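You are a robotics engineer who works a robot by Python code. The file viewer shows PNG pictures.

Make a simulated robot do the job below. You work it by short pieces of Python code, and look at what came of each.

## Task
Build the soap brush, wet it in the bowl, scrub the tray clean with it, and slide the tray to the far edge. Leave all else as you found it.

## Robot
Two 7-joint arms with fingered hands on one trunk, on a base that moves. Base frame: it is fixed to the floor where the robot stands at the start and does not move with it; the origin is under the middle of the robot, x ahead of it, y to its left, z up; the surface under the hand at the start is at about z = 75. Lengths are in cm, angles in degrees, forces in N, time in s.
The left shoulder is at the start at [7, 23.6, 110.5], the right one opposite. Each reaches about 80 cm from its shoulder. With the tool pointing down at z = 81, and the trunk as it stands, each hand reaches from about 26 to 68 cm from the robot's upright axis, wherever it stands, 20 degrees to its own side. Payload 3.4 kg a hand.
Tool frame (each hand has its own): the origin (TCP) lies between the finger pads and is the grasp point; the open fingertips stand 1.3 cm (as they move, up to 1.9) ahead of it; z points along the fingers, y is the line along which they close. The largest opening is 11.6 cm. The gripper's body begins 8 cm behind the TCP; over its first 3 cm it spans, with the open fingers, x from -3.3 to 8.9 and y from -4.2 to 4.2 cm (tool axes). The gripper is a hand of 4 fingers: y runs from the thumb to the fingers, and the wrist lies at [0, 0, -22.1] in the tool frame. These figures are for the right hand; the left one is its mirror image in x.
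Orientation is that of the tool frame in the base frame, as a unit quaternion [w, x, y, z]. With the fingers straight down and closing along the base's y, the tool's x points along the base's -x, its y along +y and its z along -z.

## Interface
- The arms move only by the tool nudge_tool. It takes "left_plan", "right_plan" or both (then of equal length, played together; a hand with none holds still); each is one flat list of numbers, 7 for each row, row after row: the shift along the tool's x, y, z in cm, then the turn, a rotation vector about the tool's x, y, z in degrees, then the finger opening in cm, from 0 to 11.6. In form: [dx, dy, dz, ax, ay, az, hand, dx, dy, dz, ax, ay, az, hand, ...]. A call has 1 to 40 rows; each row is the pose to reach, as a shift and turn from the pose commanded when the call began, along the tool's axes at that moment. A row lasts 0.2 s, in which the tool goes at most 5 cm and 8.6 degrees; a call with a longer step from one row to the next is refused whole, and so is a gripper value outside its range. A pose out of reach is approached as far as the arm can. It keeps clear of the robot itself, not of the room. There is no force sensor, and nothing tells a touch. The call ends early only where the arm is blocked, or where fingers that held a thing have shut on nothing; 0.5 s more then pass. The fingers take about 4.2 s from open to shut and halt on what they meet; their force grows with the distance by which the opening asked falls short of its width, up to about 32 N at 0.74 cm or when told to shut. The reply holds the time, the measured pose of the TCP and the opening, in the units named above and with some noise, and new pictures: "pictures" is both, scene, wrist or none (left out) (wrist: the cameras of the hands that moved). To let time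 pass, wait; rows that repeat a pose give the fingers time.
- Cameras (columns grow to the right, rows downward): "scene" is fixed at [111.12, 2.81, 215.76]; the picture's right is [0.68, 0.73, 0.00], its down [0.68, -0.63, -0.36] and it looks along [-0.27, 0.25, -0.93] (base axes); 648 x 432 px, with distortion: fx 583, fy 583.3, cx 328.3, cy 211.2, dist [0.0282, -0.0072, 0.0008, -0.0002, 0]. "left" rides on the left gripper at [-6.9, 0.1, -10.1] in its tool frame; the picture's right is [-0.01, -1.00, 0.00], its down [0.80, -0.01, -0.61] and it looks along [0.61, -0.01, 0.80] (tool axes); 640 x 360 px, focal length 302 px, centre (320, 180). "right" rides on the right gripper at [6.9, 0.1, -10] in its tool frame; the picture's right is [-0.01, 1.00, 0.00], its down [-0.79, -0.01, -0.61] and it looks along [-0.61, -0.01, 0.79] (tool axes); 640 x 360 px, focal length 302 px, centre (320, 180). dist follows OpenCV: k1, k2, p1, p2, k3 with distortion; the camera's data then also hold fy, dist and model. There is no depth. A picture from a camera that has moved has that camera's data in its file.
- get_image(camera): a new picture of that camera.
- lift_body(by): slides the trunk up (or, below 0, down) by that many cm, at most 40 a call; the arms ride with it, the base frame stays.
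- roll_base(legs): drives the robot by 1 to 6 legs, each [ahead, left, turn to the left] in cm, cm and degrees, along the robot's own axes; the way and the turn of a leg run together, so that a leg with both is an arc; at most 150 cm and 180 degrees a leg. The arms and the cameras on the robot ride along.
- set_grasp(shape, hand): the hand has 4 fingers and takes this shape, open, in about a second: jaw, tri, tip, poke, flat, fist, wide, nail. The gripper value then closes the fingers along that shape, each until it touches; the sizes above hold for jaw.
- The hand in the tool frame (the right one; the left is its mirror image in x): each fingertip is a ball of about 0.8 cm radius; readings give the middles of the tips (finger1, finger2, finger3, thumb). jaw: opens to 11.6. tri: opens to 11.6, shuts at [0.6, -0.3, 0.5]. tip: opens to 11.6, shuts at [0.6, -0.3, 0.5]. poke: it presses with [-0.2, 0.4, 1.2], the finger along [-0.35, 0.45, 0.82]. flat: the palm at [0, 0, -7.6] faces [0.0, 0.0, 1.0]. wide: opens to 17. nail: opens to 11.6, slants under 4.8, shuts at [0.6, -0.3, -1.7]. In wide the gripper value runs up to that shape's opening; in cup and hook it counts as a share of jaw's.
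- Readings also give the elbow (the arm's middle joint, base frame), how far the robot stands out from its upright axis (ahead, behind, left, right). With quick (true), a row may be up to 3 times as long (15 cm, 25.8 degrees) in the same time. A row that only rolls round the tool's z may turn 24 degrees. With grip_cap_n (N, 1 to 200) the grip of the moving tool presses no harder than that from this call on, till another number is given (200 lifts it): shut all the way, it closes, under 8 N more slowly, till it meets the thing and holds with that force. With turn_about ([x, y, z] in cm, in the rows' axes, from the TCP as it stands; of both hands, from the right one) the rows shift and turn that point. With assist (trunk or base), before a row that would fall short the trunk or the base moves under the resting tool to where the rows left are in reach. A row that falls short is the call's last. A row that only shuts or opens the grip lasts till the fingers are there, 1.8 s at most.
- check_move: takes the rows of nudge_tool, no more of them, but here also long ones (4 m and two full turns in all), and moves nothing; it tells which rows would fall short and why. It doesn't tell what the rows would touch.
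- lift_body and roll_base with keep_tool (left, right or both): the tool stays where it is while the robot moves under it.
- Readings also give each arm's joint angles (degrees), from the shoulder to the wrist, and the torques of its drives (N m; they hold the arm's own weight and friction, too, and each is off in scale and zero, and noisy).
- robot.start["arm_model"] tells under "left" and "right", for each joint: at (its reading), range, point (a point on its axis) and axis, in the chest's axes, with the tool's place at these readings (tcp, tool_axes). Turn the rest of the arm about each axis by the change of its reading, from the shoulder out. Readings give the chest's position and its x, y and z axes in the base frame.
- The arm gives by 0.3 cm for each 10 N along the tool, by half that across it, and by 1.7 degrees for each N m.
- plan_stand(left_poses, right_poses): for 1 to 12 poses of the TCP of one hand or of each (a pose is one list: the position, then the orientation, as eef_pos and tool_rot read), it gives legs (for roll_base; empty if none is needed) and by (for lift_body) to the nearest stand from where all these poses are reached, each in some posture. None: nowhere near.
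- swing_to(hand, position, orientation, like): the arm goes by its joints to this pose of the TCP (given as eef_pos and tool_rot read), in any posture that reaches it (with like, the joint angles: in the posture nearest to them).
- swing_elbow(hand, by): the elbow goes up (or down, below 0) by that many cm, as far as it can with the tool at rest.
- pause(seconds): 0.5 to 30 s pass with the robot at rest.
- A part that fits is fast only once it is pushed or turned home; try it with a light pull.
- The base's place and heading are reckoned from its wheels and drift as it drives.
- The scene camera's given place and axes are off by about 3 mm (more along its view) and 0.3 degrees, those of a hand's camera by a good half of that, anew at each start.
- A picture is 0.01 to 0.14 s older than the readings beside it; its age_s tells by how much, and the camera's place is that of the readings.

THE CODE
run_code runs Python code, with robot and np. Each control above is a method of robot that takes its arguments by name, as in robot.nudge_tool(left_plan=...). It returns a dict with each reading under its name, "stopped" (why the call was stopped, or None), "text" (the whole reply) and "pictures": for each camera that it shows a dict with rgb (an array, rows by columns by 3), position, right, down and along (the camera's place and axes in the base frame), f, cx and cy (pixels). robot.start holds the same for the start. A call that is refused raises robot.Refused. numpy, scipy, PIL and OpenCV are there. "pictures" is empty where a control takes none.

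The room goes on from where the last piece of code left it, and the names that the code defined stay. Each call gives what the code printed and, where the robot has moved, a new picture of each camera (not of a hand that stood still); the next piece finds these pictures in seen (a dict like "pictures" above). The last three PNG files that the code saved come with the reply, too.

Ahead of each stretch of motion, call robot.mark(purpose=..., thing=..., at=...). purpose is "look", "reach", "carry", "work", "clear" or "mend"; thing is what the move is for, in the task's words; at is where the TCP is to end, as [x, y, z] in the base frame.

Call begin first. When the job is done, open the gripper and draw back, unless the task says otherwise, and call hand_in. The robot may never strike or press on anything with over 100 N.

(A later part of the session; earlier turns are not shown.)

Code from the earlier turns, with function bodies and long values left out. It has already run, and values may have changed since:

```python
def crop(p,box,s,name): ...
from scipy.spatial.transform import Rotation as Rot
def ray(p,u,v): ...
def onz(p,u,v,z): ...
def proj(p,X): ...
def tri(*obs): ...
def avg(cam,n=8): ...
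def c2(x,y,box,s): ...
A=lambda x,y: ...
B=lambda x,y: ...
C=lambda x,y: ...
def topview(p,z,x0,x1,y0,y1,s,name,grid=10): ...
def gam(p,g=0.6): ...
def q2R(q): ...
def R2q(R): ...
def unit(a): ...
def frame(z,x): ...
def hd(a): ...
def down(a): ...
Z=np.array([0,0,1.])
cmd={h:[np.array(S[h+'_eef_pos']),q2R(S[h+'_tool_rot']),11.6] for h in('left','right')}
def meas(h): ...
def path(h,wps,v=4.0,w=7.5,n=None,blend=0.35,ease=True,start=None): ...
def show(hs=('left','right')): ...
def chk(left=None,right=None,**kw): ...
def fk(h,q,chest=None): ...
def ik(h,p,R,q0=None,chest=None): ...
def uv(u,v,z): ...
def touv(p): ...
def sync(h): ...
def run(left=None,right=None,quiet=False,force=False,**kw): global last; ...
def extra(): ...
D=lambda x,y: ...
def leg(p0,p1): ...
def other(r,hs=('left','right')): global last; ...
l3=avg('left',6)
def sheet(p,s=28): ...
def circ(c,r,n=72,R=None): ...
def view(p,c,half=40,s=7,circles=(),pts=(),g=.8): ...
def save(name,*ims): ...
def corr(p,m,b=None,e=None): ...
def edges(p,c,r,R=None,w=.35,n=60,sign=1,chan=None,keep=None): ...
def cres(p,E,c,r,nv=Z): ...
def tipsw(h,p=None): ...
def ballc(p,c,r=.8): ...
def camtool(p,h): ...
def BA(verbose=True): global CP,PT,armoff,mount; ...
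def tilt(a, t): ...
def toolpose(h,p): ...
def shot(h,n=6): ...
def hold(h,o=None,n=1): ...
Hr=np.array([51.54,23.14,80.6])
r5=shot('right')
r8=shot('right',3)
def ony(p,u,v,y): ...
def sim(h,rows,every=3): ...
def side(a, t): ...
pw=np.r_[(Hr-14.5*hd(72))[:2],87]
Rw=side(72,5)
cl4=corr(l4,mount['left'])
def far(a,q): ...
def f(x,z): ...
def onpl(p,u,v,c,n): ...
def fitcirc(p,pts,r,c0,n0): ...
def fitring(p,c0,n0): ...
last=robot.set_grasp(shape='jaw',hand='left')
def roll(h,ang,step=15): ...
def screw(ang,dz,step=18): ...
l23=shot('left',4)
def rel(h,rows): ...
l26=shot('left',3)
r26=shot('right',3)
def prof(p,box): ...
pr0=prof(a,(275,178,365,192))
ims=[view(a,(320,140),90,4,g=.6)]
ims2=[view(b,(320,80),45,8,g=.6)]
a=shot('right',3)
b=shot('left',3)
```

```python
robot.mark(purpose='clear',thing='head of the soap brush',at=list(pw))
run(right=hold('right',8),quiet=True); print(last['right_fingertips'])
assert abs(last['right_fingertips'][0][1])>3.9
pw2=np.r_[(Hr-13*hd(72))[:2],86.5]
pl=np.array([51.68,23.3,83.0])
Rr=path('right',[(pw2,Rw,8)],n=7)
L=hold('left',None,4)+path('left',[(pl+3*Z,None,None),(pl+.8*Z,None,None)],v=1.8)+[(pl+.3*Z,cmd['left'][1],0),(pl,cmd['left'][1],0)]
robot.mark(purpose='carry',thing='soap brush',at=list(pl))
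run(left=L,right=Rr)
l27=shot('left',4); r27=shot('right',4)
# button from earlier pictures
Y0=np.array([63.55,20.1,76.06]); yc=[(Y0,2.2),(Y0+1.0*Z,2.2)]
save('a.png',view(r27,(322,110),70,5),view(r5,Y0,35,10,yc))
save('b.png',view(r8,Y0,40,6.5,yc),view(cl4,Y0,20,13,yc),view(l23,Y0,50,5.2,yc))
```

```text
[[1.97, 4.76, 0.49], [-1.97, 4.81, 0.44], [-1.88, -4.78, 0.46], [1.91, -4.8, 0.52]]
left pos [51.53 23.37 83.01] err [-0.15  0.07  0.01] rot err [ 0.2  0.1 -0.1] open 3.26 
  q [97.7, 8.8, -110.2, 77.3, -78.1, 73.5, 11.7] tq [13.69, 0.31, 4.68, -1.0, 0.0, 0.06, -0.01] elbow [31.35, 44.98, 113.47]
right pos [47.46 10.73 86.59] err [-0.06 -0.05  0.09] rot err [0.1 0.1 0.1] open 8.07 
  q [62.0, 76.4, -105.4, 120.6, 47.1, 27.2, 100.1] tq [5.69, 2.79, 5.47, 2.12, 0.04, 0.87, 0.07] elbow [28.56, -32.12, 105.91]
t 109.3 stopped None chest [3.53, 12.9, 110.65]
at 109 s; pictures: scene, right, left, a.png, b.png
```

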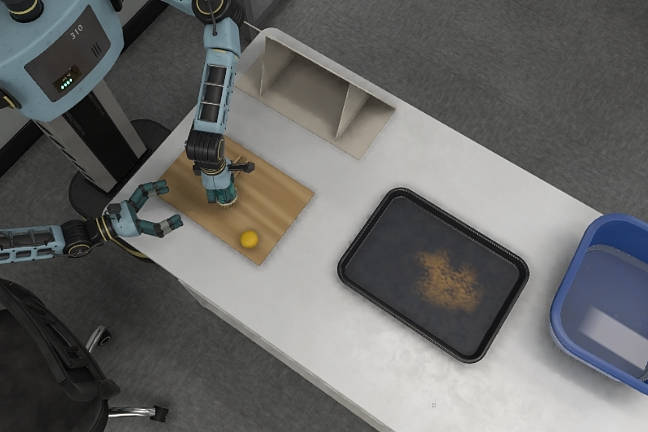

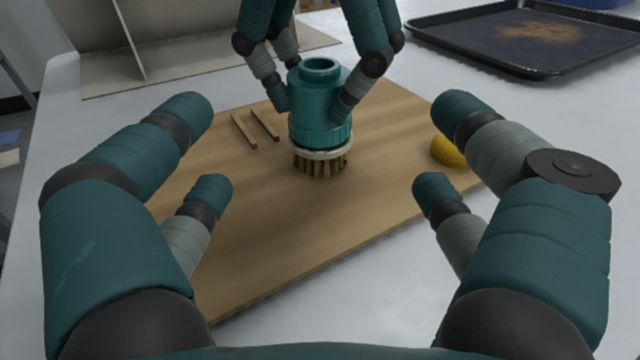

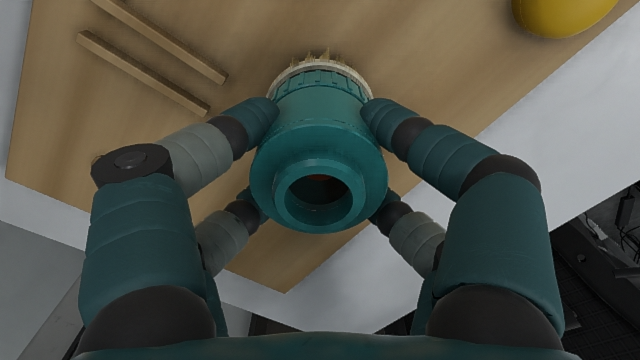

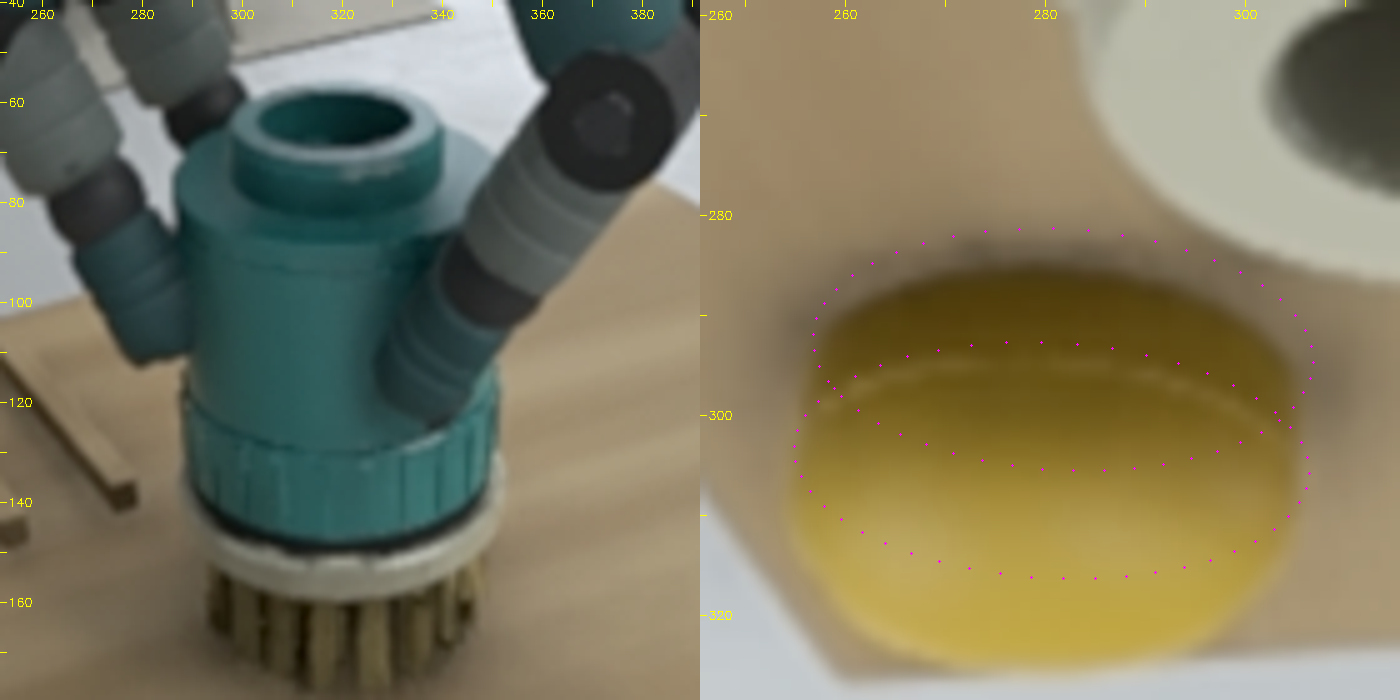

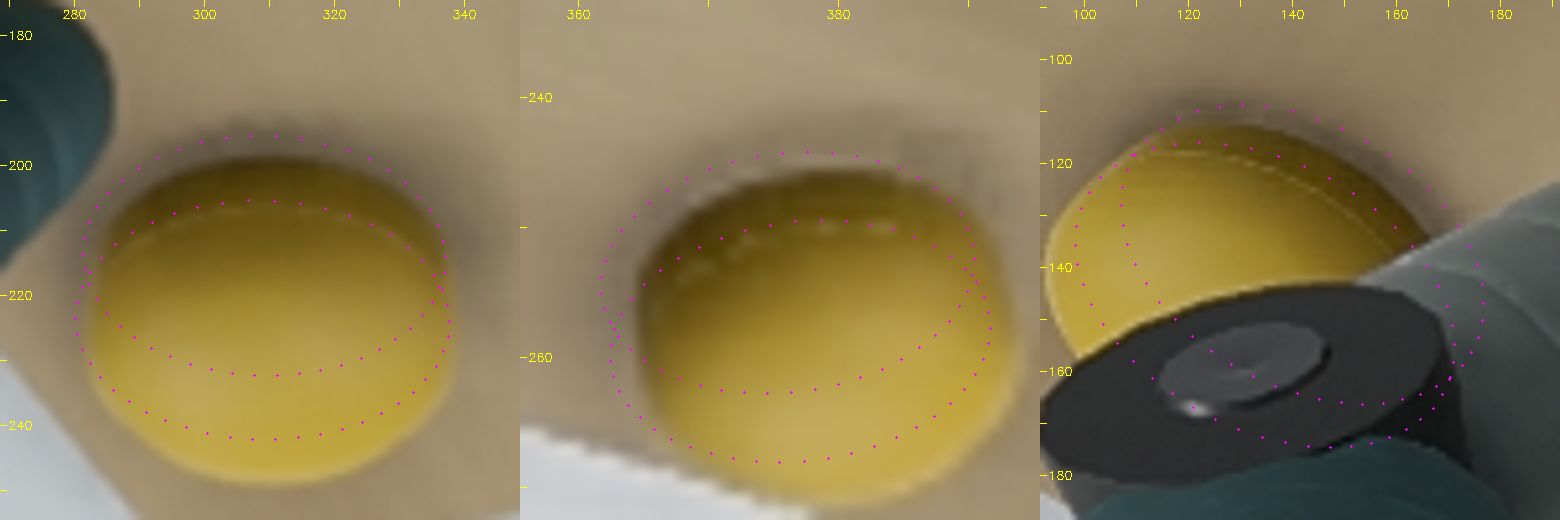

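```python
Y0=np.array([63.95,20.1,76.06]); py=Y0+1.3*Z
chk(left=[(pl+5*Z,cmd['left'][1],5),(py+4*Z,down(-110),5),(py,down(-110),5)])
print(ik('left',py,down(-110)),ik('right',py,down(60)),ik('right',py,down(180)))
r=robot.plan_stand(left_poses=[list(py)+R2q(down(-110)),list(py+9*Z)+R2q(down(-110)),list(pl)+R2q(down(-110))]); print(r['text'])
r=robot.plan_stand(right_poses=[list(py)+R2q(down(200)),list(pl+4*Z)+R2q(down(200))]); print(r['text'])
print(cmd['left'][1].apply([1,0,0]))
for u_,v_,h_ in[(6,12,0),(8,12,2),(8,10,4),(8,12,0)]:
    c=(uv(u_+.3,v_,110.6),Rot.from_euler('z',h_,degrees=True).as_matrix()); print(u_,v_,h_,ik('left',py,down(-110),chest=c))
s27=corr(avg('scene',4),mount['scene']); save('a.png',view(s27,(120,195),90,5,g=.5),view(l3,(110,110),110,4,g=.5))
```

```text
3 rows: left hand would fall short: row 2, 3 (row 2: joint 2 at its end (1 is at the shoulder); short by 3.9 cm and 5.0 degrees; no clear posture reaches the last pose from here; it does with the base 10.0 cm ahead and 0.0 to the left; it does with the tool turned by [-10.0, -28.0, 0.0] degrees about the base axes; with assist the robot looks for a place from which the rows are in reach)
left fingertips at the last pose, as now bent (base frame): [[62.3, 22.6, 76.9], [61.0, 19.1, 76.9], [65.2, 17.5, 76.9], [66.5, 21.1, 76.9]]
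(array([ 78.6, -22. , -97. ,  11.7, -90. ,  72.8,   2. ]), 2.98, array([ 31. ,  29.8, 105.5])) (array([ 77.9,  -6.4, -87.8,  21.9,  82. , -80.2,  71.2]), 0.02, array([ 39.6,   2.6, 105.1])) (array([  88.3,  -11.7, -146. ,   21.9,  -36.9,   70.5,  127.1]), 0.02, array([ 39.5,   3.7, 107.5]))
legs: [[0.0, -7.5, 0.0], [0.0, 0.0, -30.0]]
by: 0.0
legs: [[0.0, 0.0, 30.0]]
by: 0.0
[-0.65605903 -0.75470958  0.        ]
6 12 0 (array([  83.7,   -2.1, -110.2,   29.5,  -75.4,   74.8,   10.8]), 0.0, array([ 37.2,  32.8, 106.8]))
8 12 2 (array([  85.3,   -0.9, -111.2,   38.2,  -75.9,   73.4,   15.9]), 0.0, array([ 38.6,  35. , 107.5]))
8 10 4 (array([  85.5,   -0.5, -111.2,   39.4,  -76. ,   73.3,   14.6]), 0.0, array([ 38.3,  34.4, 107.6]))
8 12 0 (array([  86.7,    4.1, -111.9,   44.6,  -76. ,   72.3,   18.9]), 0.0, array([ 39.6,  36.3, 108.1]))
at 109 s; pictures: scene, a.png
```

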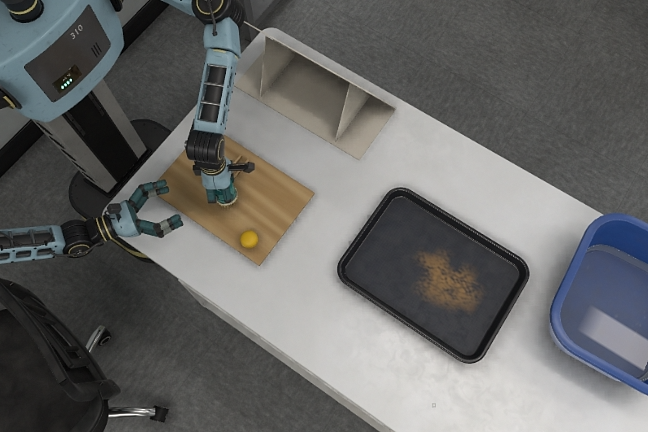

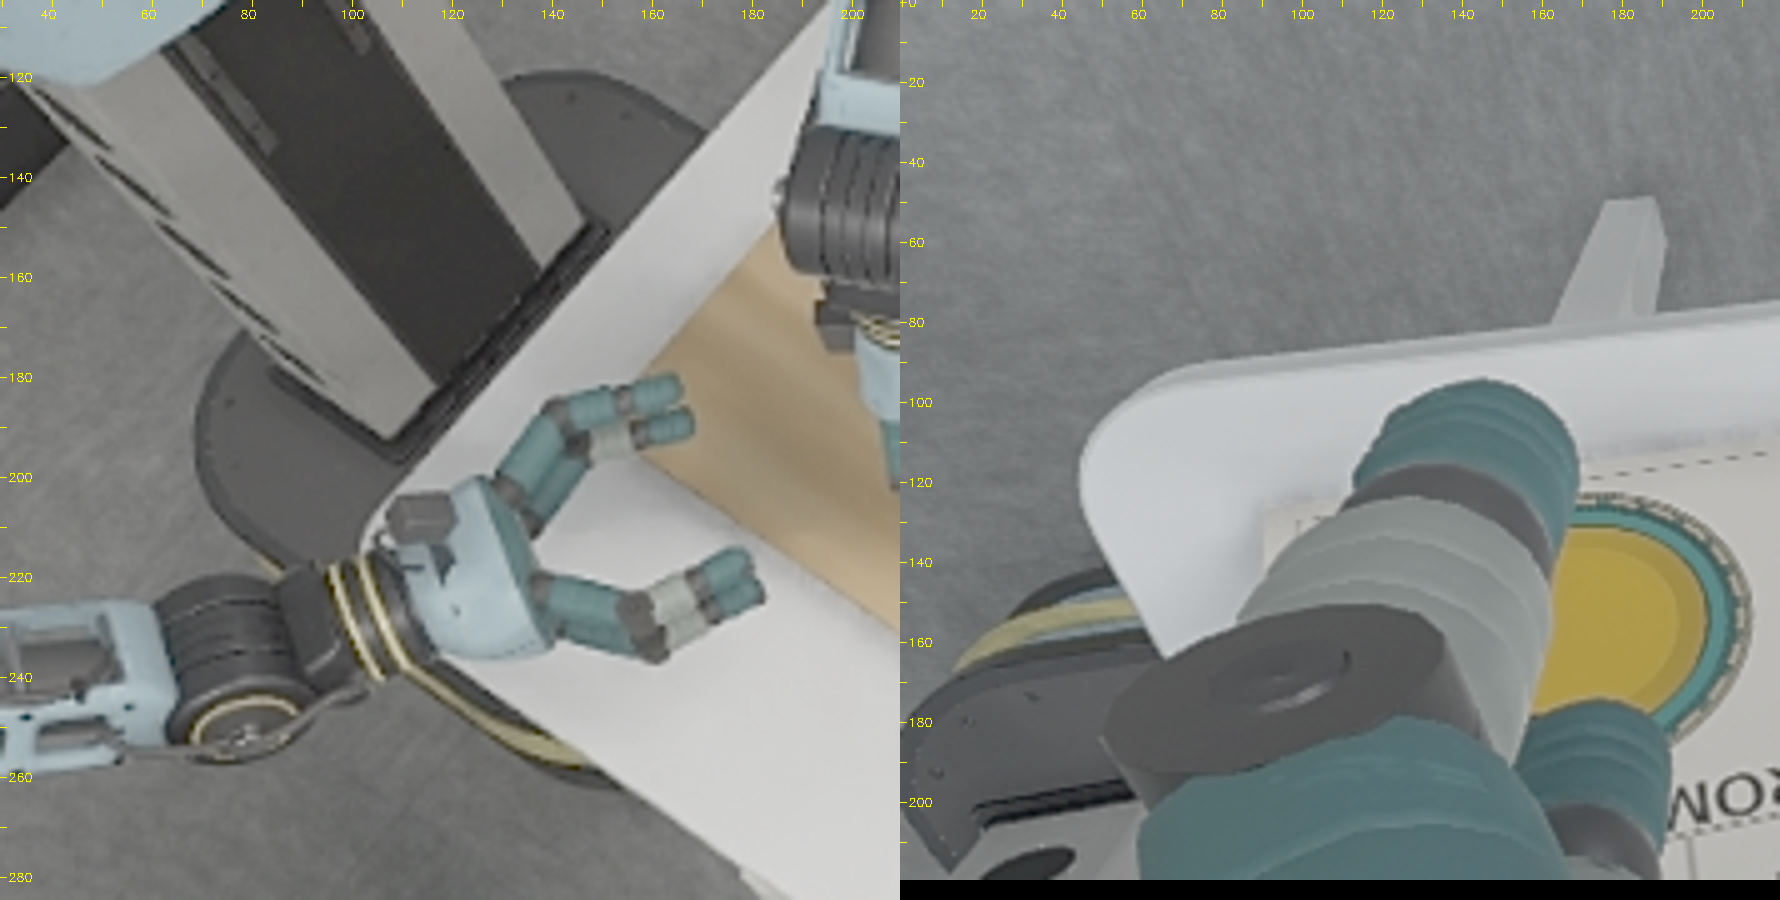

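```python
robot.mark(purpose='clear',thing='soap brush',at=list(pl+5*Z))
R_=cmd['left'][1]
run(left=[(pl-.1*Z,R_,0),(pl-.1*Z,R_,5.2)],quiet=True)
robot.mark(purpose='reach',thing='button of the soap brush',at=list(py))
run(left=path('left',[(pl+4.8*Z,None,5.2)],v=2),quiet=True)
l28=shot('left',4); r28=shot('right',4)
other(robot.roll_base(legs=[[7,0,0]],keep_tool='right'))
l29=shot('left',4); r29=shot('right',4)
yc=[(Y0,2.15),(Y0+.85*Z,2.15)]
save('a.png',view(r28,(322,110),70,3.5),view(r29,(322,110),70,3.5),view(l28,(320,120),70,3.5)); 
```

```text
[] [10.68, 14.65, 12.6] [57.6, 26.3, 32.5, 57.4]
left pos [58.5  24.8  87.78] err [ 0.05 -0.03 -0.03] rot err [0.1 0.1 0.1] open 5.17 
  q [102.0, 10.0, -106.9, 78.5, -75.3, 78.3, 11.5] tq [13.66, 0.74, 4.74, -1.1, -0.03, 0.02, -0.02] elbow [37.82, 46.99, 115.42]
right pos [47.67 10.67 86.66] err [-0.   -0.07  0.06] rot err [-0.1  0.1  0.1] open 8.07 
  q [54.7, 85.3, -107.0, 131.8, 49.4, 28.9, 88.3] tq [3.74, 3.84, 3.76, 3.11, -0.08, 0.96, 0.15] elbow [31.48, -32.4, 107.36]
t 114.1 stopped None chest [10.64, 14.41, 110.66]
at 114 s; pictures: scene, left, a.png
```

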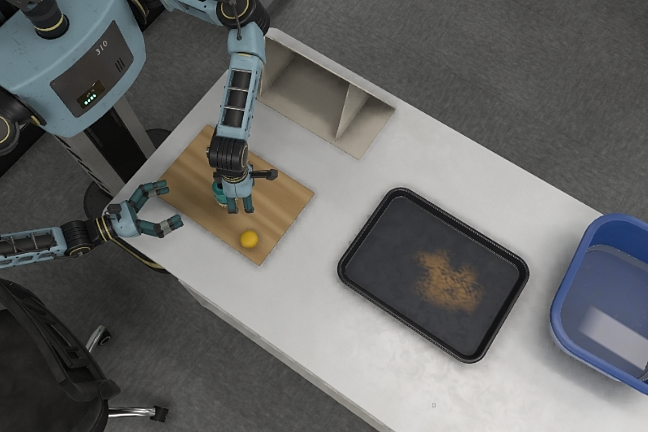

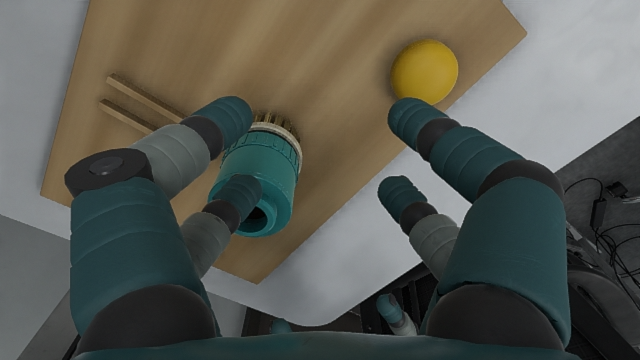

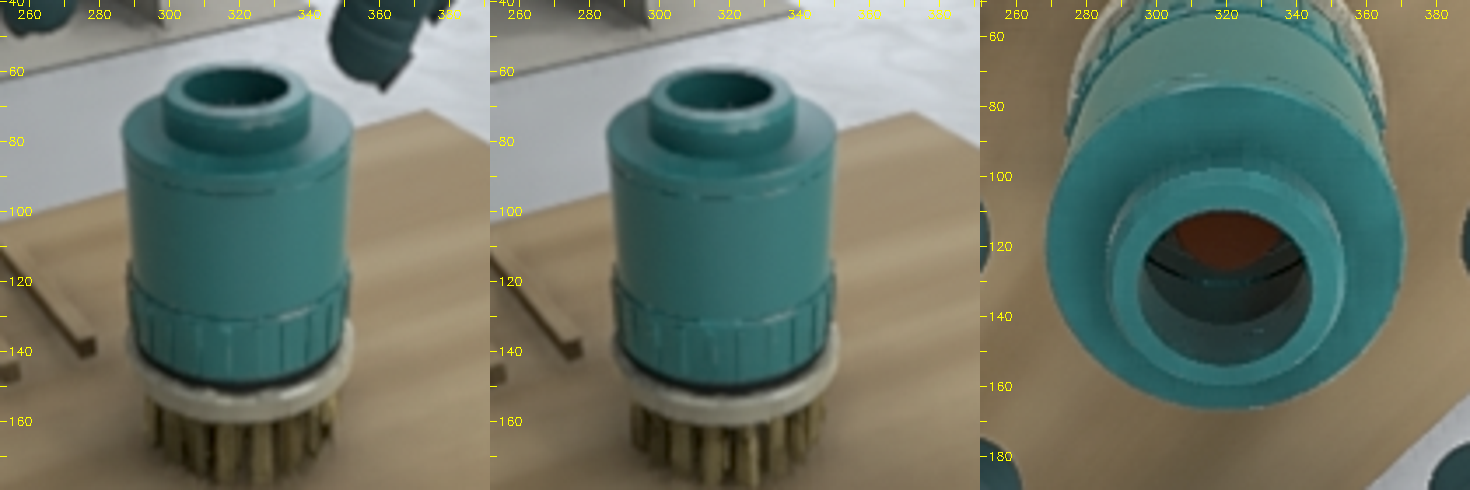

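```python
Tt=tri((l28,319.8,133.2),(r28,319.3,64.8)); print('tank top',Tt,onz(l28,319.8,133.2,85.1))
py=np.array([63.95+.1,20.1,79.3])
run(left=path('left',[(py+2.5*Z,None,None),(py,None,None)],v=2.2))
l30=shot('left',5)
Tt=onz(l28,319.8,133.2,85.1); tcs=[(Tt,1.15),(Tt-.72*Z,2.5),(Tt-5.9*Z,2.88)]
save('a.png',view(l29,Y0,50,5,yc),view(l30,Y0+Z,75,3.3,yc),view(l29,Tt-3*Z,70,3.6,tcs))
```

```text
tank top (array([51.58, 23.38, 85.33]), [0.06, 0.06]) [51.55910513 23.27104318 85.1       ]
left pos [64.15 20.09 79.2 ] err [ 0.1  -0.01 -0.1 ] rot err [0.1 0.1 0.1] open 5.17 
  q [87.4, -11.5, -109.5, 41.7, -77.4, 75.6, -1.6] tq [14.06, 0.12, 3.21, -0.54, -0.07, 0.02, 0.02] elbow [39.12, 36.78, 108.55]
t 116.0 stopped None chest [10.5, 14.37, 110.72]
at 116 s; pictures: scene, left, a.png
```

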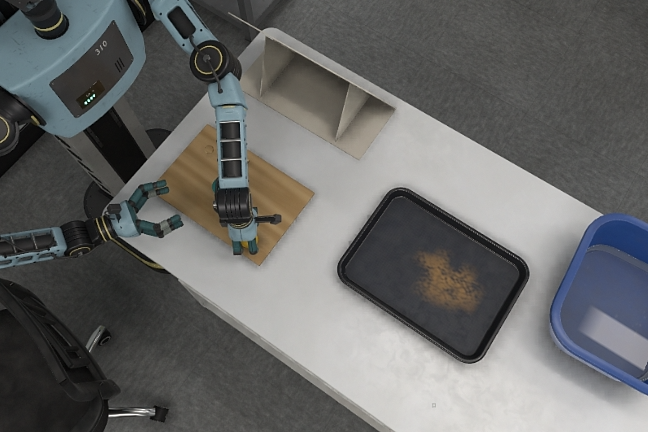

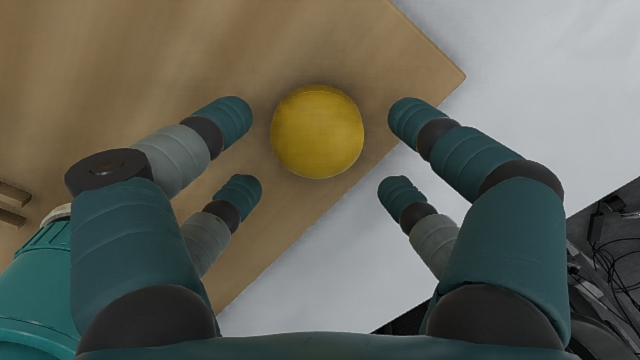

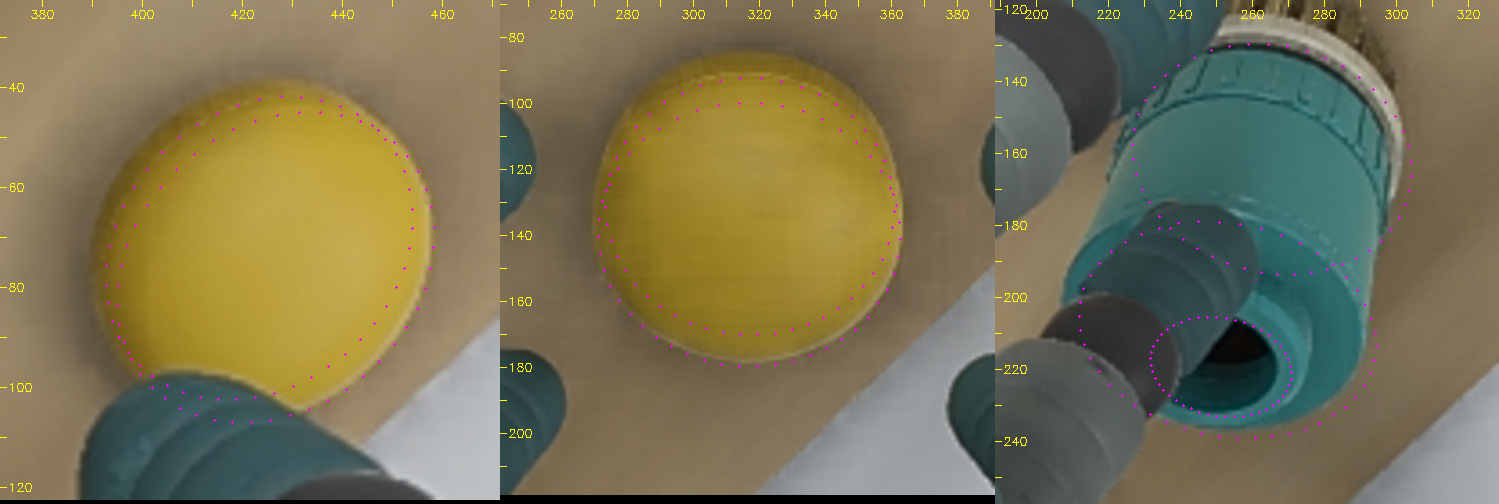

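```python
xd=cmd['left'][1].apply([1,0,0])
Y1=onz(l30,316.6,84.2,76.06)+2.2*xd; print(Y1,onz(l30,316.6,90.3,76.9)+2.2*xd,np.linalg.norm(onz(l30,269.8,134,77.1)-onz(l30,363.3,134,77.1)))
err=toolpose('left',avg('left',4))[0]-cmd['left'][0]; print(err)
py=np.r_[Y1[:2]-[.05,0],77.2]
run(left=path('left',[(py+.8*Z,None,4.6),(py,None,4.4)],v=.6,ease=False)+[(py,cmd['left'][1],0)],grip_cap_n=12); print(last['left_fingertips'],tipsw('left').mean(0))
l31=shot('left',3); save('a.png',view(l31,(320,150),90,4))
```

```text
[64.12700129 20.36561843 76.05656843] [64.16152311 20.39007516 76.89656843] 4.252342642270457
[ 0.20345355  0.16792535 -0.20935376]
left pos [64.21 20.28 77.4 ] err [ 0.13 -0.09  0.2 ] rot err [-0.3  0.   0.1] open 2.84 
  q [84.9, -12.4, -110.3, 39.1, -78.1, 73.9, -2.8] tq [12.99, 0.0, 2.32, -0.51, -0.04, 0.35, 0.02] elbow [39.12, 36.53, 107.61]
t 118.9 stopped None chest [10.51, 14.34, 110.71]
[[-1.85, 1.82, 0.26], [1.81, 2.04, 0.37], [1.87, -2.12, 0.36], [-1.9, -1.97, 0.3]] [64.26452499 20.25455863 77.077512  ]
at 119 s; pictures: scene, left, a.png
```

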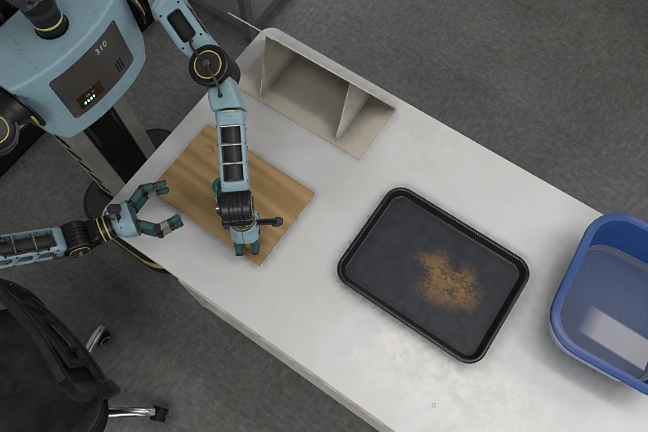

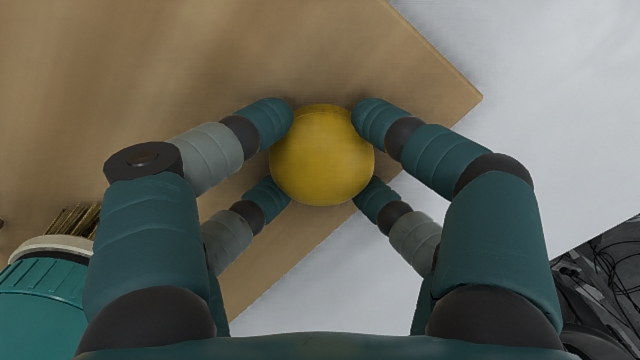

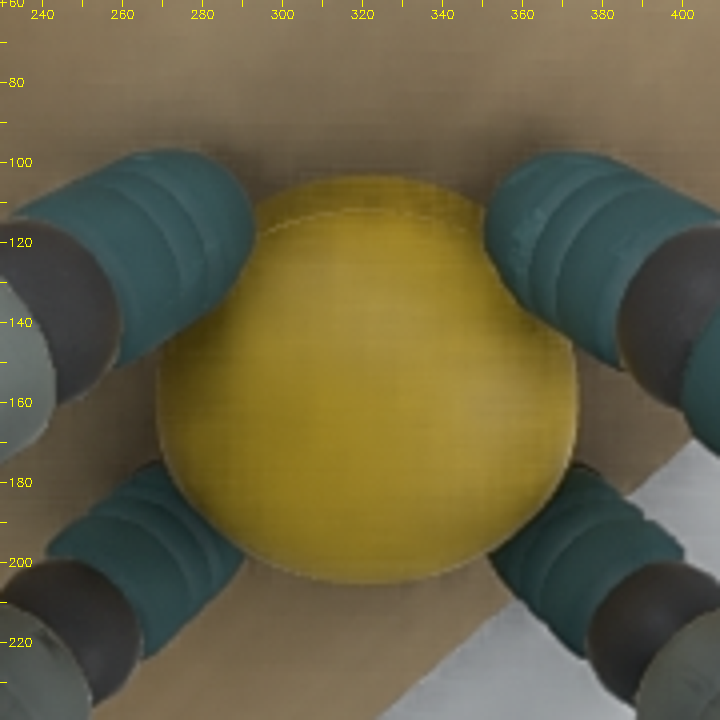

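```python
pb=np.array([51.56+.2+.1,23.3+.27-.05,87.0])
robot.mark(purpose='carry',thing='button of the soap brush',at=list(pb-1.3*Z))
run(left=[(py+d*Z,cmd['left'][1],0) for d in(.5,1.3,2.3)],quiet=True); print(last['left_fingertips'],last['left_opening'])
l32=shot('left',2)
def ymask(p):
    g=p['rgb'].astype(float); m=(g[...,0]>2.6*g[...,2])&(g[...,0]>50); m[:,:250]=0; m[:,390:]=0; ys,xs=np.nonzero(m); return len(xs),xs.mean(),ys.mean()
m1,m2=ymask(l31),ymask(l32); print(m1,m2)
if abs(m1[2]-m2[2])<2.5 and abs(m2[0]/m1[0]-1)<.08:
    run(left=path('left',[(np.r_[py[:2]+[-1.5,.4],87.8],None,None),(pb+.8*Z,None,None),(pb,None,None)],v=2.2,blend=.25)); print(last['left_fingertips'])
l33=shot('left',4); r33=shot('right',4); print(ymask(l33))
save('a.png',view(r33,(322,80),70,5),view(l33,(320,130),90,3.9))
```

```text
[[-1.9, 1.89, 0.42], [1.81, 2.04, 0.37], [1.91, -2.12, 0.43], [-1.9, -1.97, 0.3]] 2.76
(7652, np.float64(322.0156821745949), np.float64(156.47412441191844)) (7680, np.float64(320.9438802083333), np.float64(156.19348958333333))
left pos [51.9  23.48 87.01] err [ 0.04 -0.04  0.01] rot err [-0.1  0.  -0.1] open 2.73 
  q [104.3, 15.1, -107.7, 96.9, -77.7, 75.0, 24.4] tq [12.03, 1.1, 4.99, -1.06, 0.02, 0.08, -0.05] elbow [36.94, 49.15, 116.42]
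t 122.7 stopped None chest [10.44, 14.45, 110.82]
[[-1.9, 1.89, 0.42], [1.81, 2.04, 0.37], [1.91, -2.12, 0.43], [-1.9, -1.97, 0.3]]
(7609, np.float64(321.49441450913395), np.float64(156.4693126560652))
at 123 s; pictures: scene, left, a.png
```

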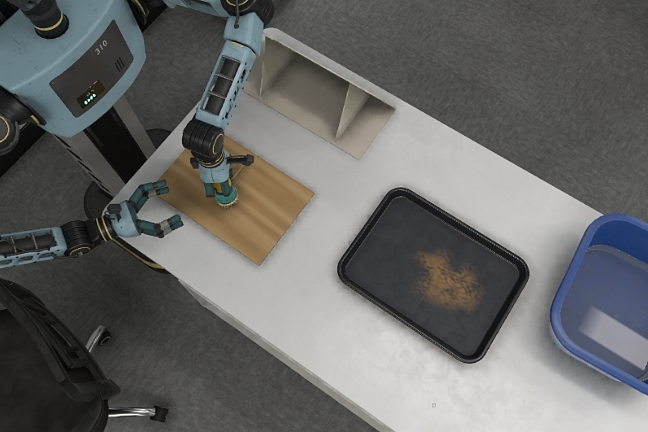

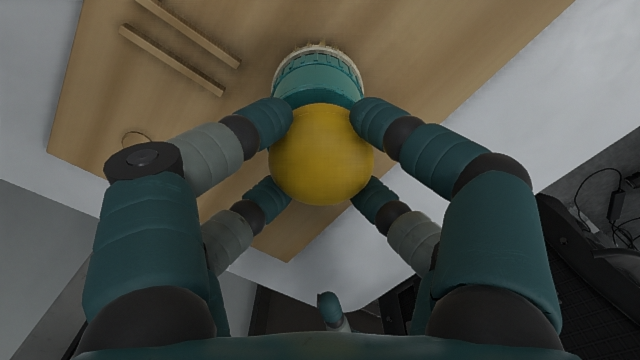

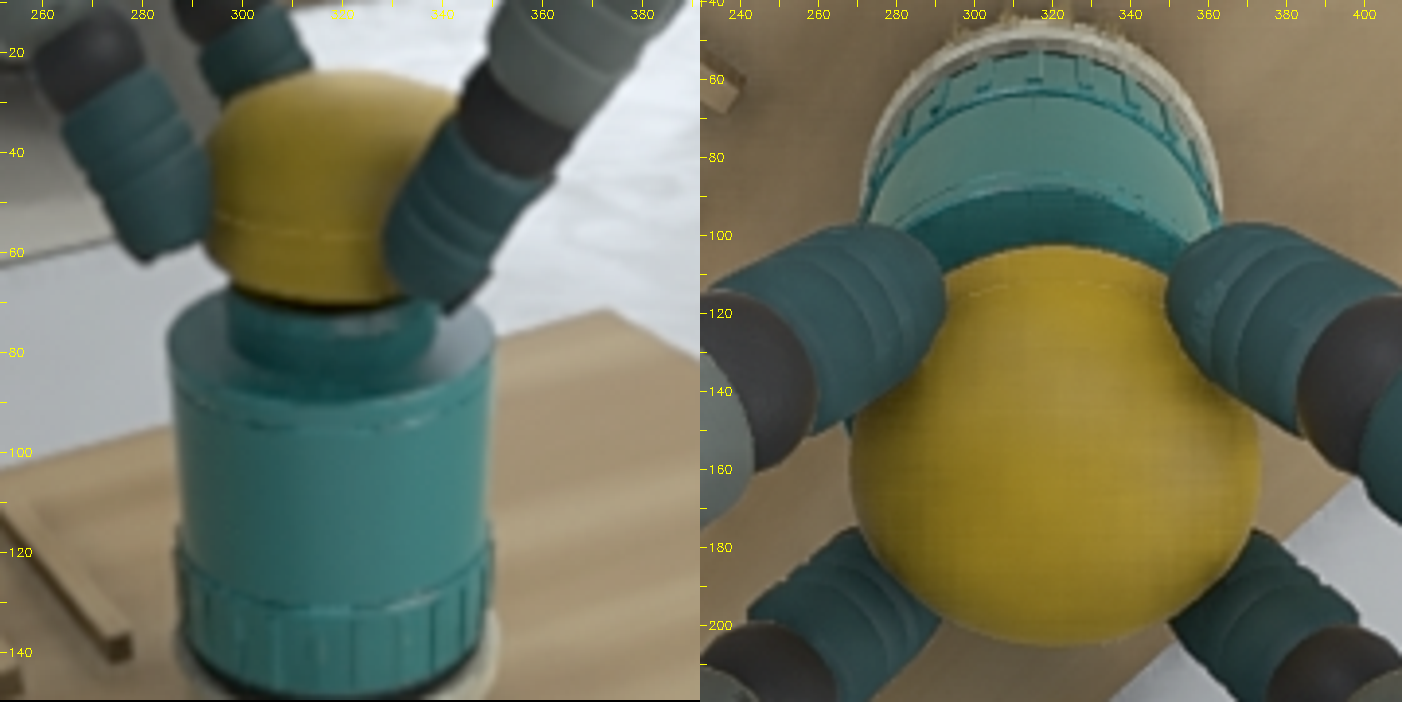

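```python
bc=onz(l33,320.7,102.3,85.72)+2.17*xd; tc_=onz(l33,317.8,87.7,84.4)+2.48*xd; print(bc,tc_,bc-tc_)
# side view: silhouettes
def lat(p,u,v,c):
    o,d=ray(p,u,v); n=unit(np.cross(d,Z)); return float((o-c)@n)
print('tank L/R',lat(r33,284.9,78,tc_),lat(r33,350.8,78,tc_),'neck',lat(r33,297.3,74,tc_),lat(r33,338.8,76,tc_),'button L',lat(r33,292.3,55,tc_))
print('left cam: button L/R',lat(l33,268,160,tc_),lat(l33,373.3,160,tc_))
cs=[(bc,2.17),(bc+.85*Z,2.17),(tc_,2.48),(tc_+.72*Z,1.55)]
save('a.png',view(r33,(322,60),50,7,cs),view(l33,(320,130),90,3.9,cs))
```

```text
[51.98544115 23.40145794 85.71661522] [51.75495596 23.32865603 84.39613168] [0.23048519 0.07280192 1.32048354]
tank L/R -2.7085383679673614 2.376093081895171 neck -1.741689558621966 1.4485458205883655 button L -2.021511136379332
left cam: button L/R 2.0274129961702543 -2.29746684287752
at 123 s; pictures: a.png
```

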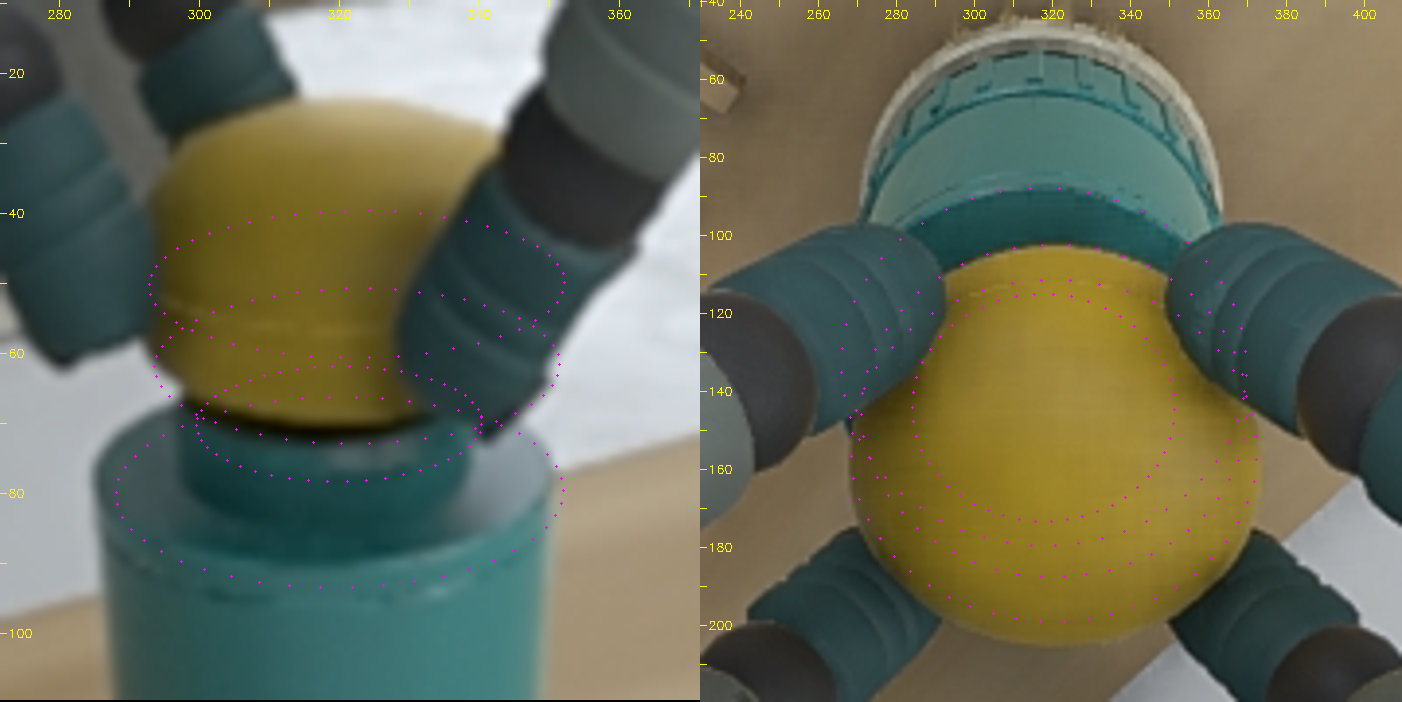

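```python
pb2=pb+[-.27,-.07,-.45]
run(left=path('left',[(pb2,None,None)],v=.3,ease=False))
l34=shot('left',4); r34=shot('right',4)
bc2=np.r_[tc_[:2],85.27]; cs=[(bc2,2.17),(bc2+.85*Z,2.17),(tc_,2.48)]
save('a.png',view(r34,(322,60),50,7,cs),view(l34,(320,130),90,3.9,cs))
```

```text
left pos [51.53 23.56 86.53] err [-0.06  0.11 -0.02] rot err [-0.1  0.  -0.1] open 2.73 
  q [103.9, 15.1, -108.1, 97.5, -78.2, 74.4, 25.0] tq [12.46, 1.61, 4.69, -0.69, -0.01, 0.06, -0.06] elbow [36.77, 48.97, 116.56]
t 123.6 stopped None chest [10.43, 14.46, 110.82]
at 124 s; pictures: scene, left, a.png
```

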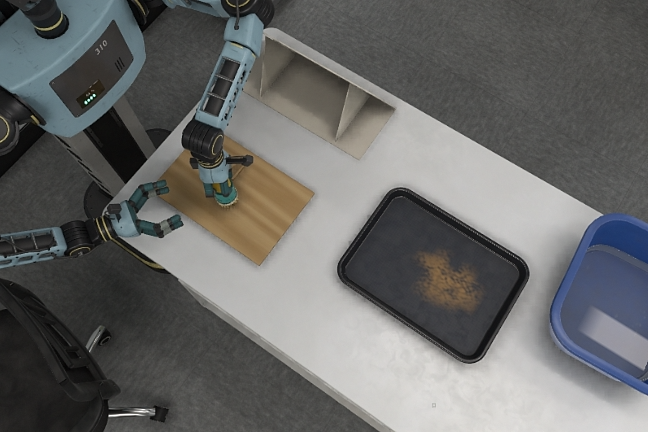

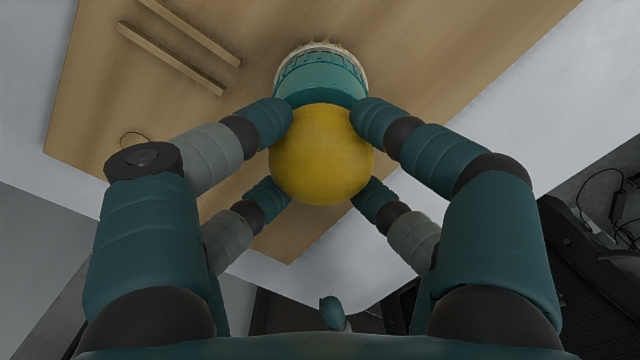

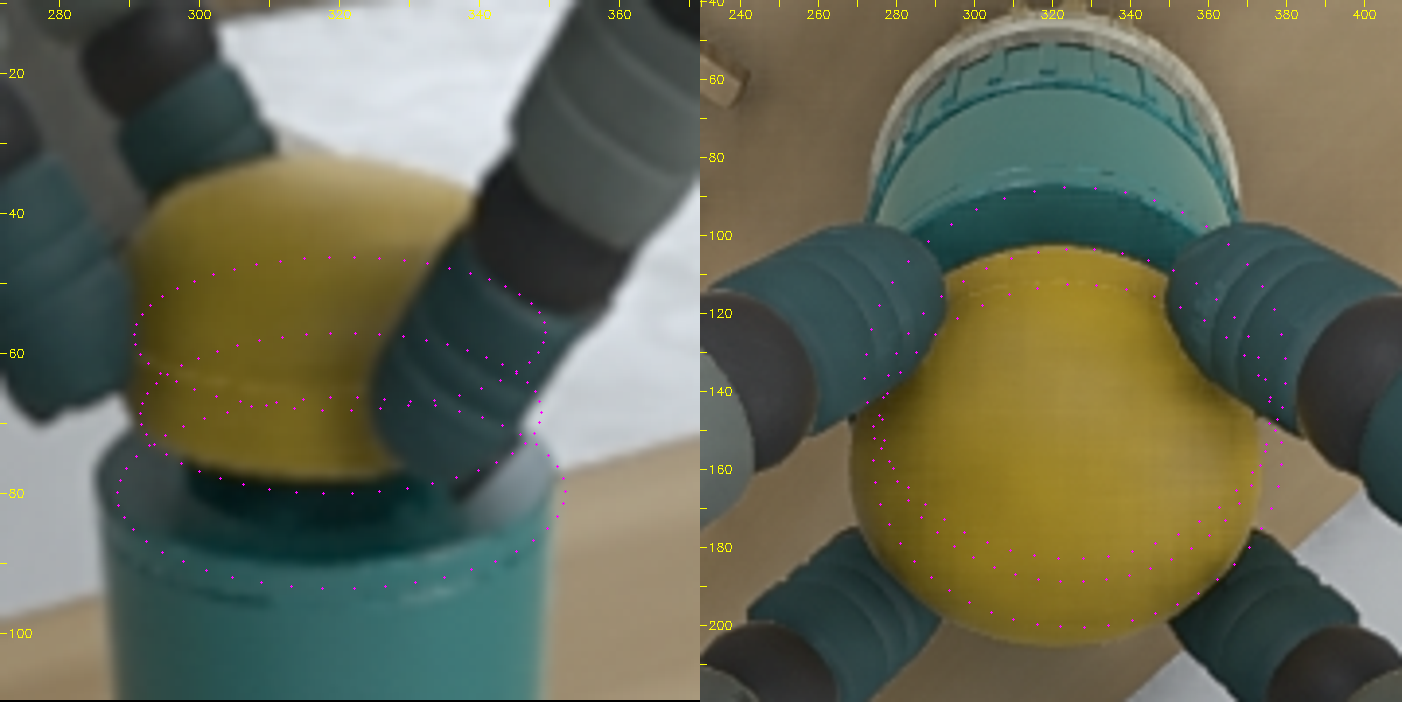

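```python
robot.mark(purpose='work',thing='button of the soap brush',at=list(pb2-.9*Z))
run(left=path('left',[(pb2-.8*Z,None,None)],v=.25,ease=False)); print(last['left_fingertips'])
l35=shot('left',4); r35=shot('right',4); print(ymask(l35))
save('a.png',view(r35,(322,60),50,7,g=.6),view(l35,(320,130),90,3.9,g=.6))
```

```text
left pos [51.53 23.61 85.85] err [-0.06  0.16  0.1 ] rot err [-0.1  0.  -0.1] open 2.76 
  q [103.2, 14.9, -108.7, 97.4, -78.9, 73.8, 25.1] tq [11.18, 0.43, 4.29, -1.08, -0.07, 0.06, -0.05] elbow [37.02, 49.1, 116.11]
t 124.9 stopped None chest [10.41, 14.46, 110.83]
[[-1.9, 1.89, 0.42], [1.81, 2.04, 0.37], [1.91, -2.12, 0.43], [-1.9, -1.97, 0.3]]
(7622, np.float64(321.3779847808974), np.float64(156.71582261873525))
at 125 s; pictures: scene, left, a.png
```

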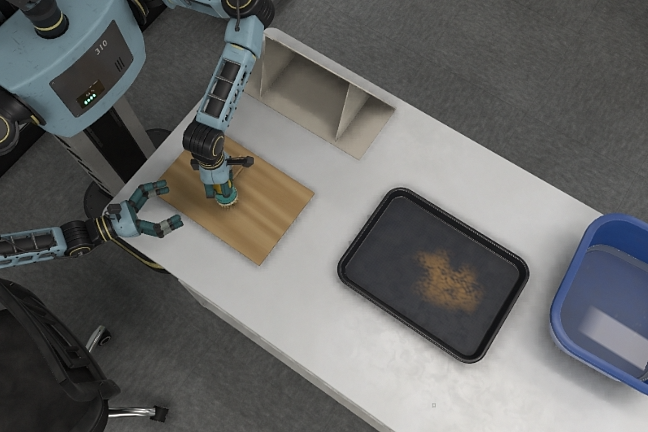

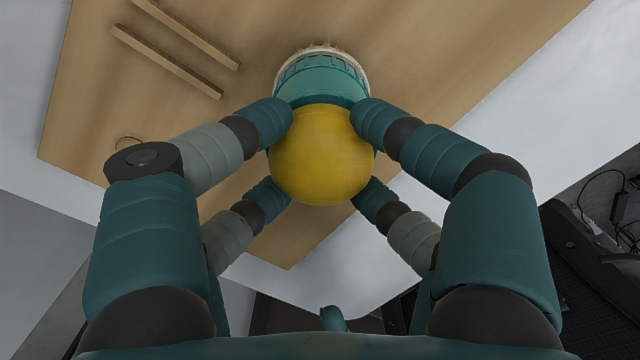

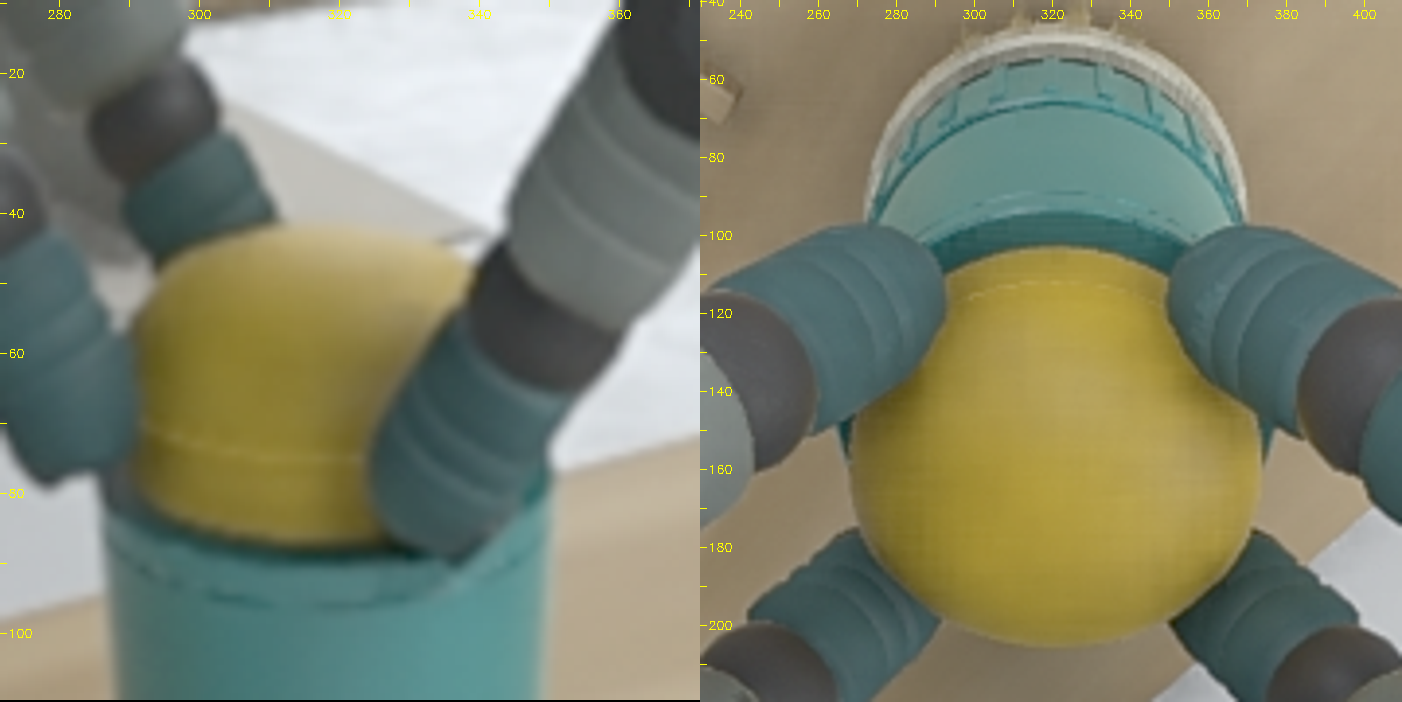

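```python
run(left=path('left',[(pb2-1.6*Z,None,None)],v=.25,ease=False),grip_cap_n=18); print(last['left_fingertips'])
l36=shot('left',4); r36=shot('right',4); print(ymask(l36))
save('a.png',view(r35,(322,70),40,8,g=.6),view(r36,(322,70),40,8,g=.6)); save('b.png',view(l35,(320,100),60,5.5,g=.6),view(l36,(320,100),60,5.5,g=.6))
```

```text
left pos [51.58 23.37 85.64] err [-0.01 -0.08  0.69] rot err [-0.1 -0.1 -0.1] open 2.8 
  q [102.9, 14.8, -108.8, 96.9, -79.2, 73.5, 24.9] tq [5.87, -1.32, 1.12, -0.39, -0.06, -0.29, -0.01] elbow [37.1, 49.16, 116.06]
t 125.9 stopped None chest [10.37, 14.38, 110.83]
[[-1.86, 1.8, 0.24], [1.96, 1.98, 0.37], [1.94, -2.1, 0.43], [-1.87, -1.78, 0.28]]
(7635, np.float64(321.04256712508186), np.float64(157.5705304518664))
at 126 s; pictures: scene, a.png, b.png
```

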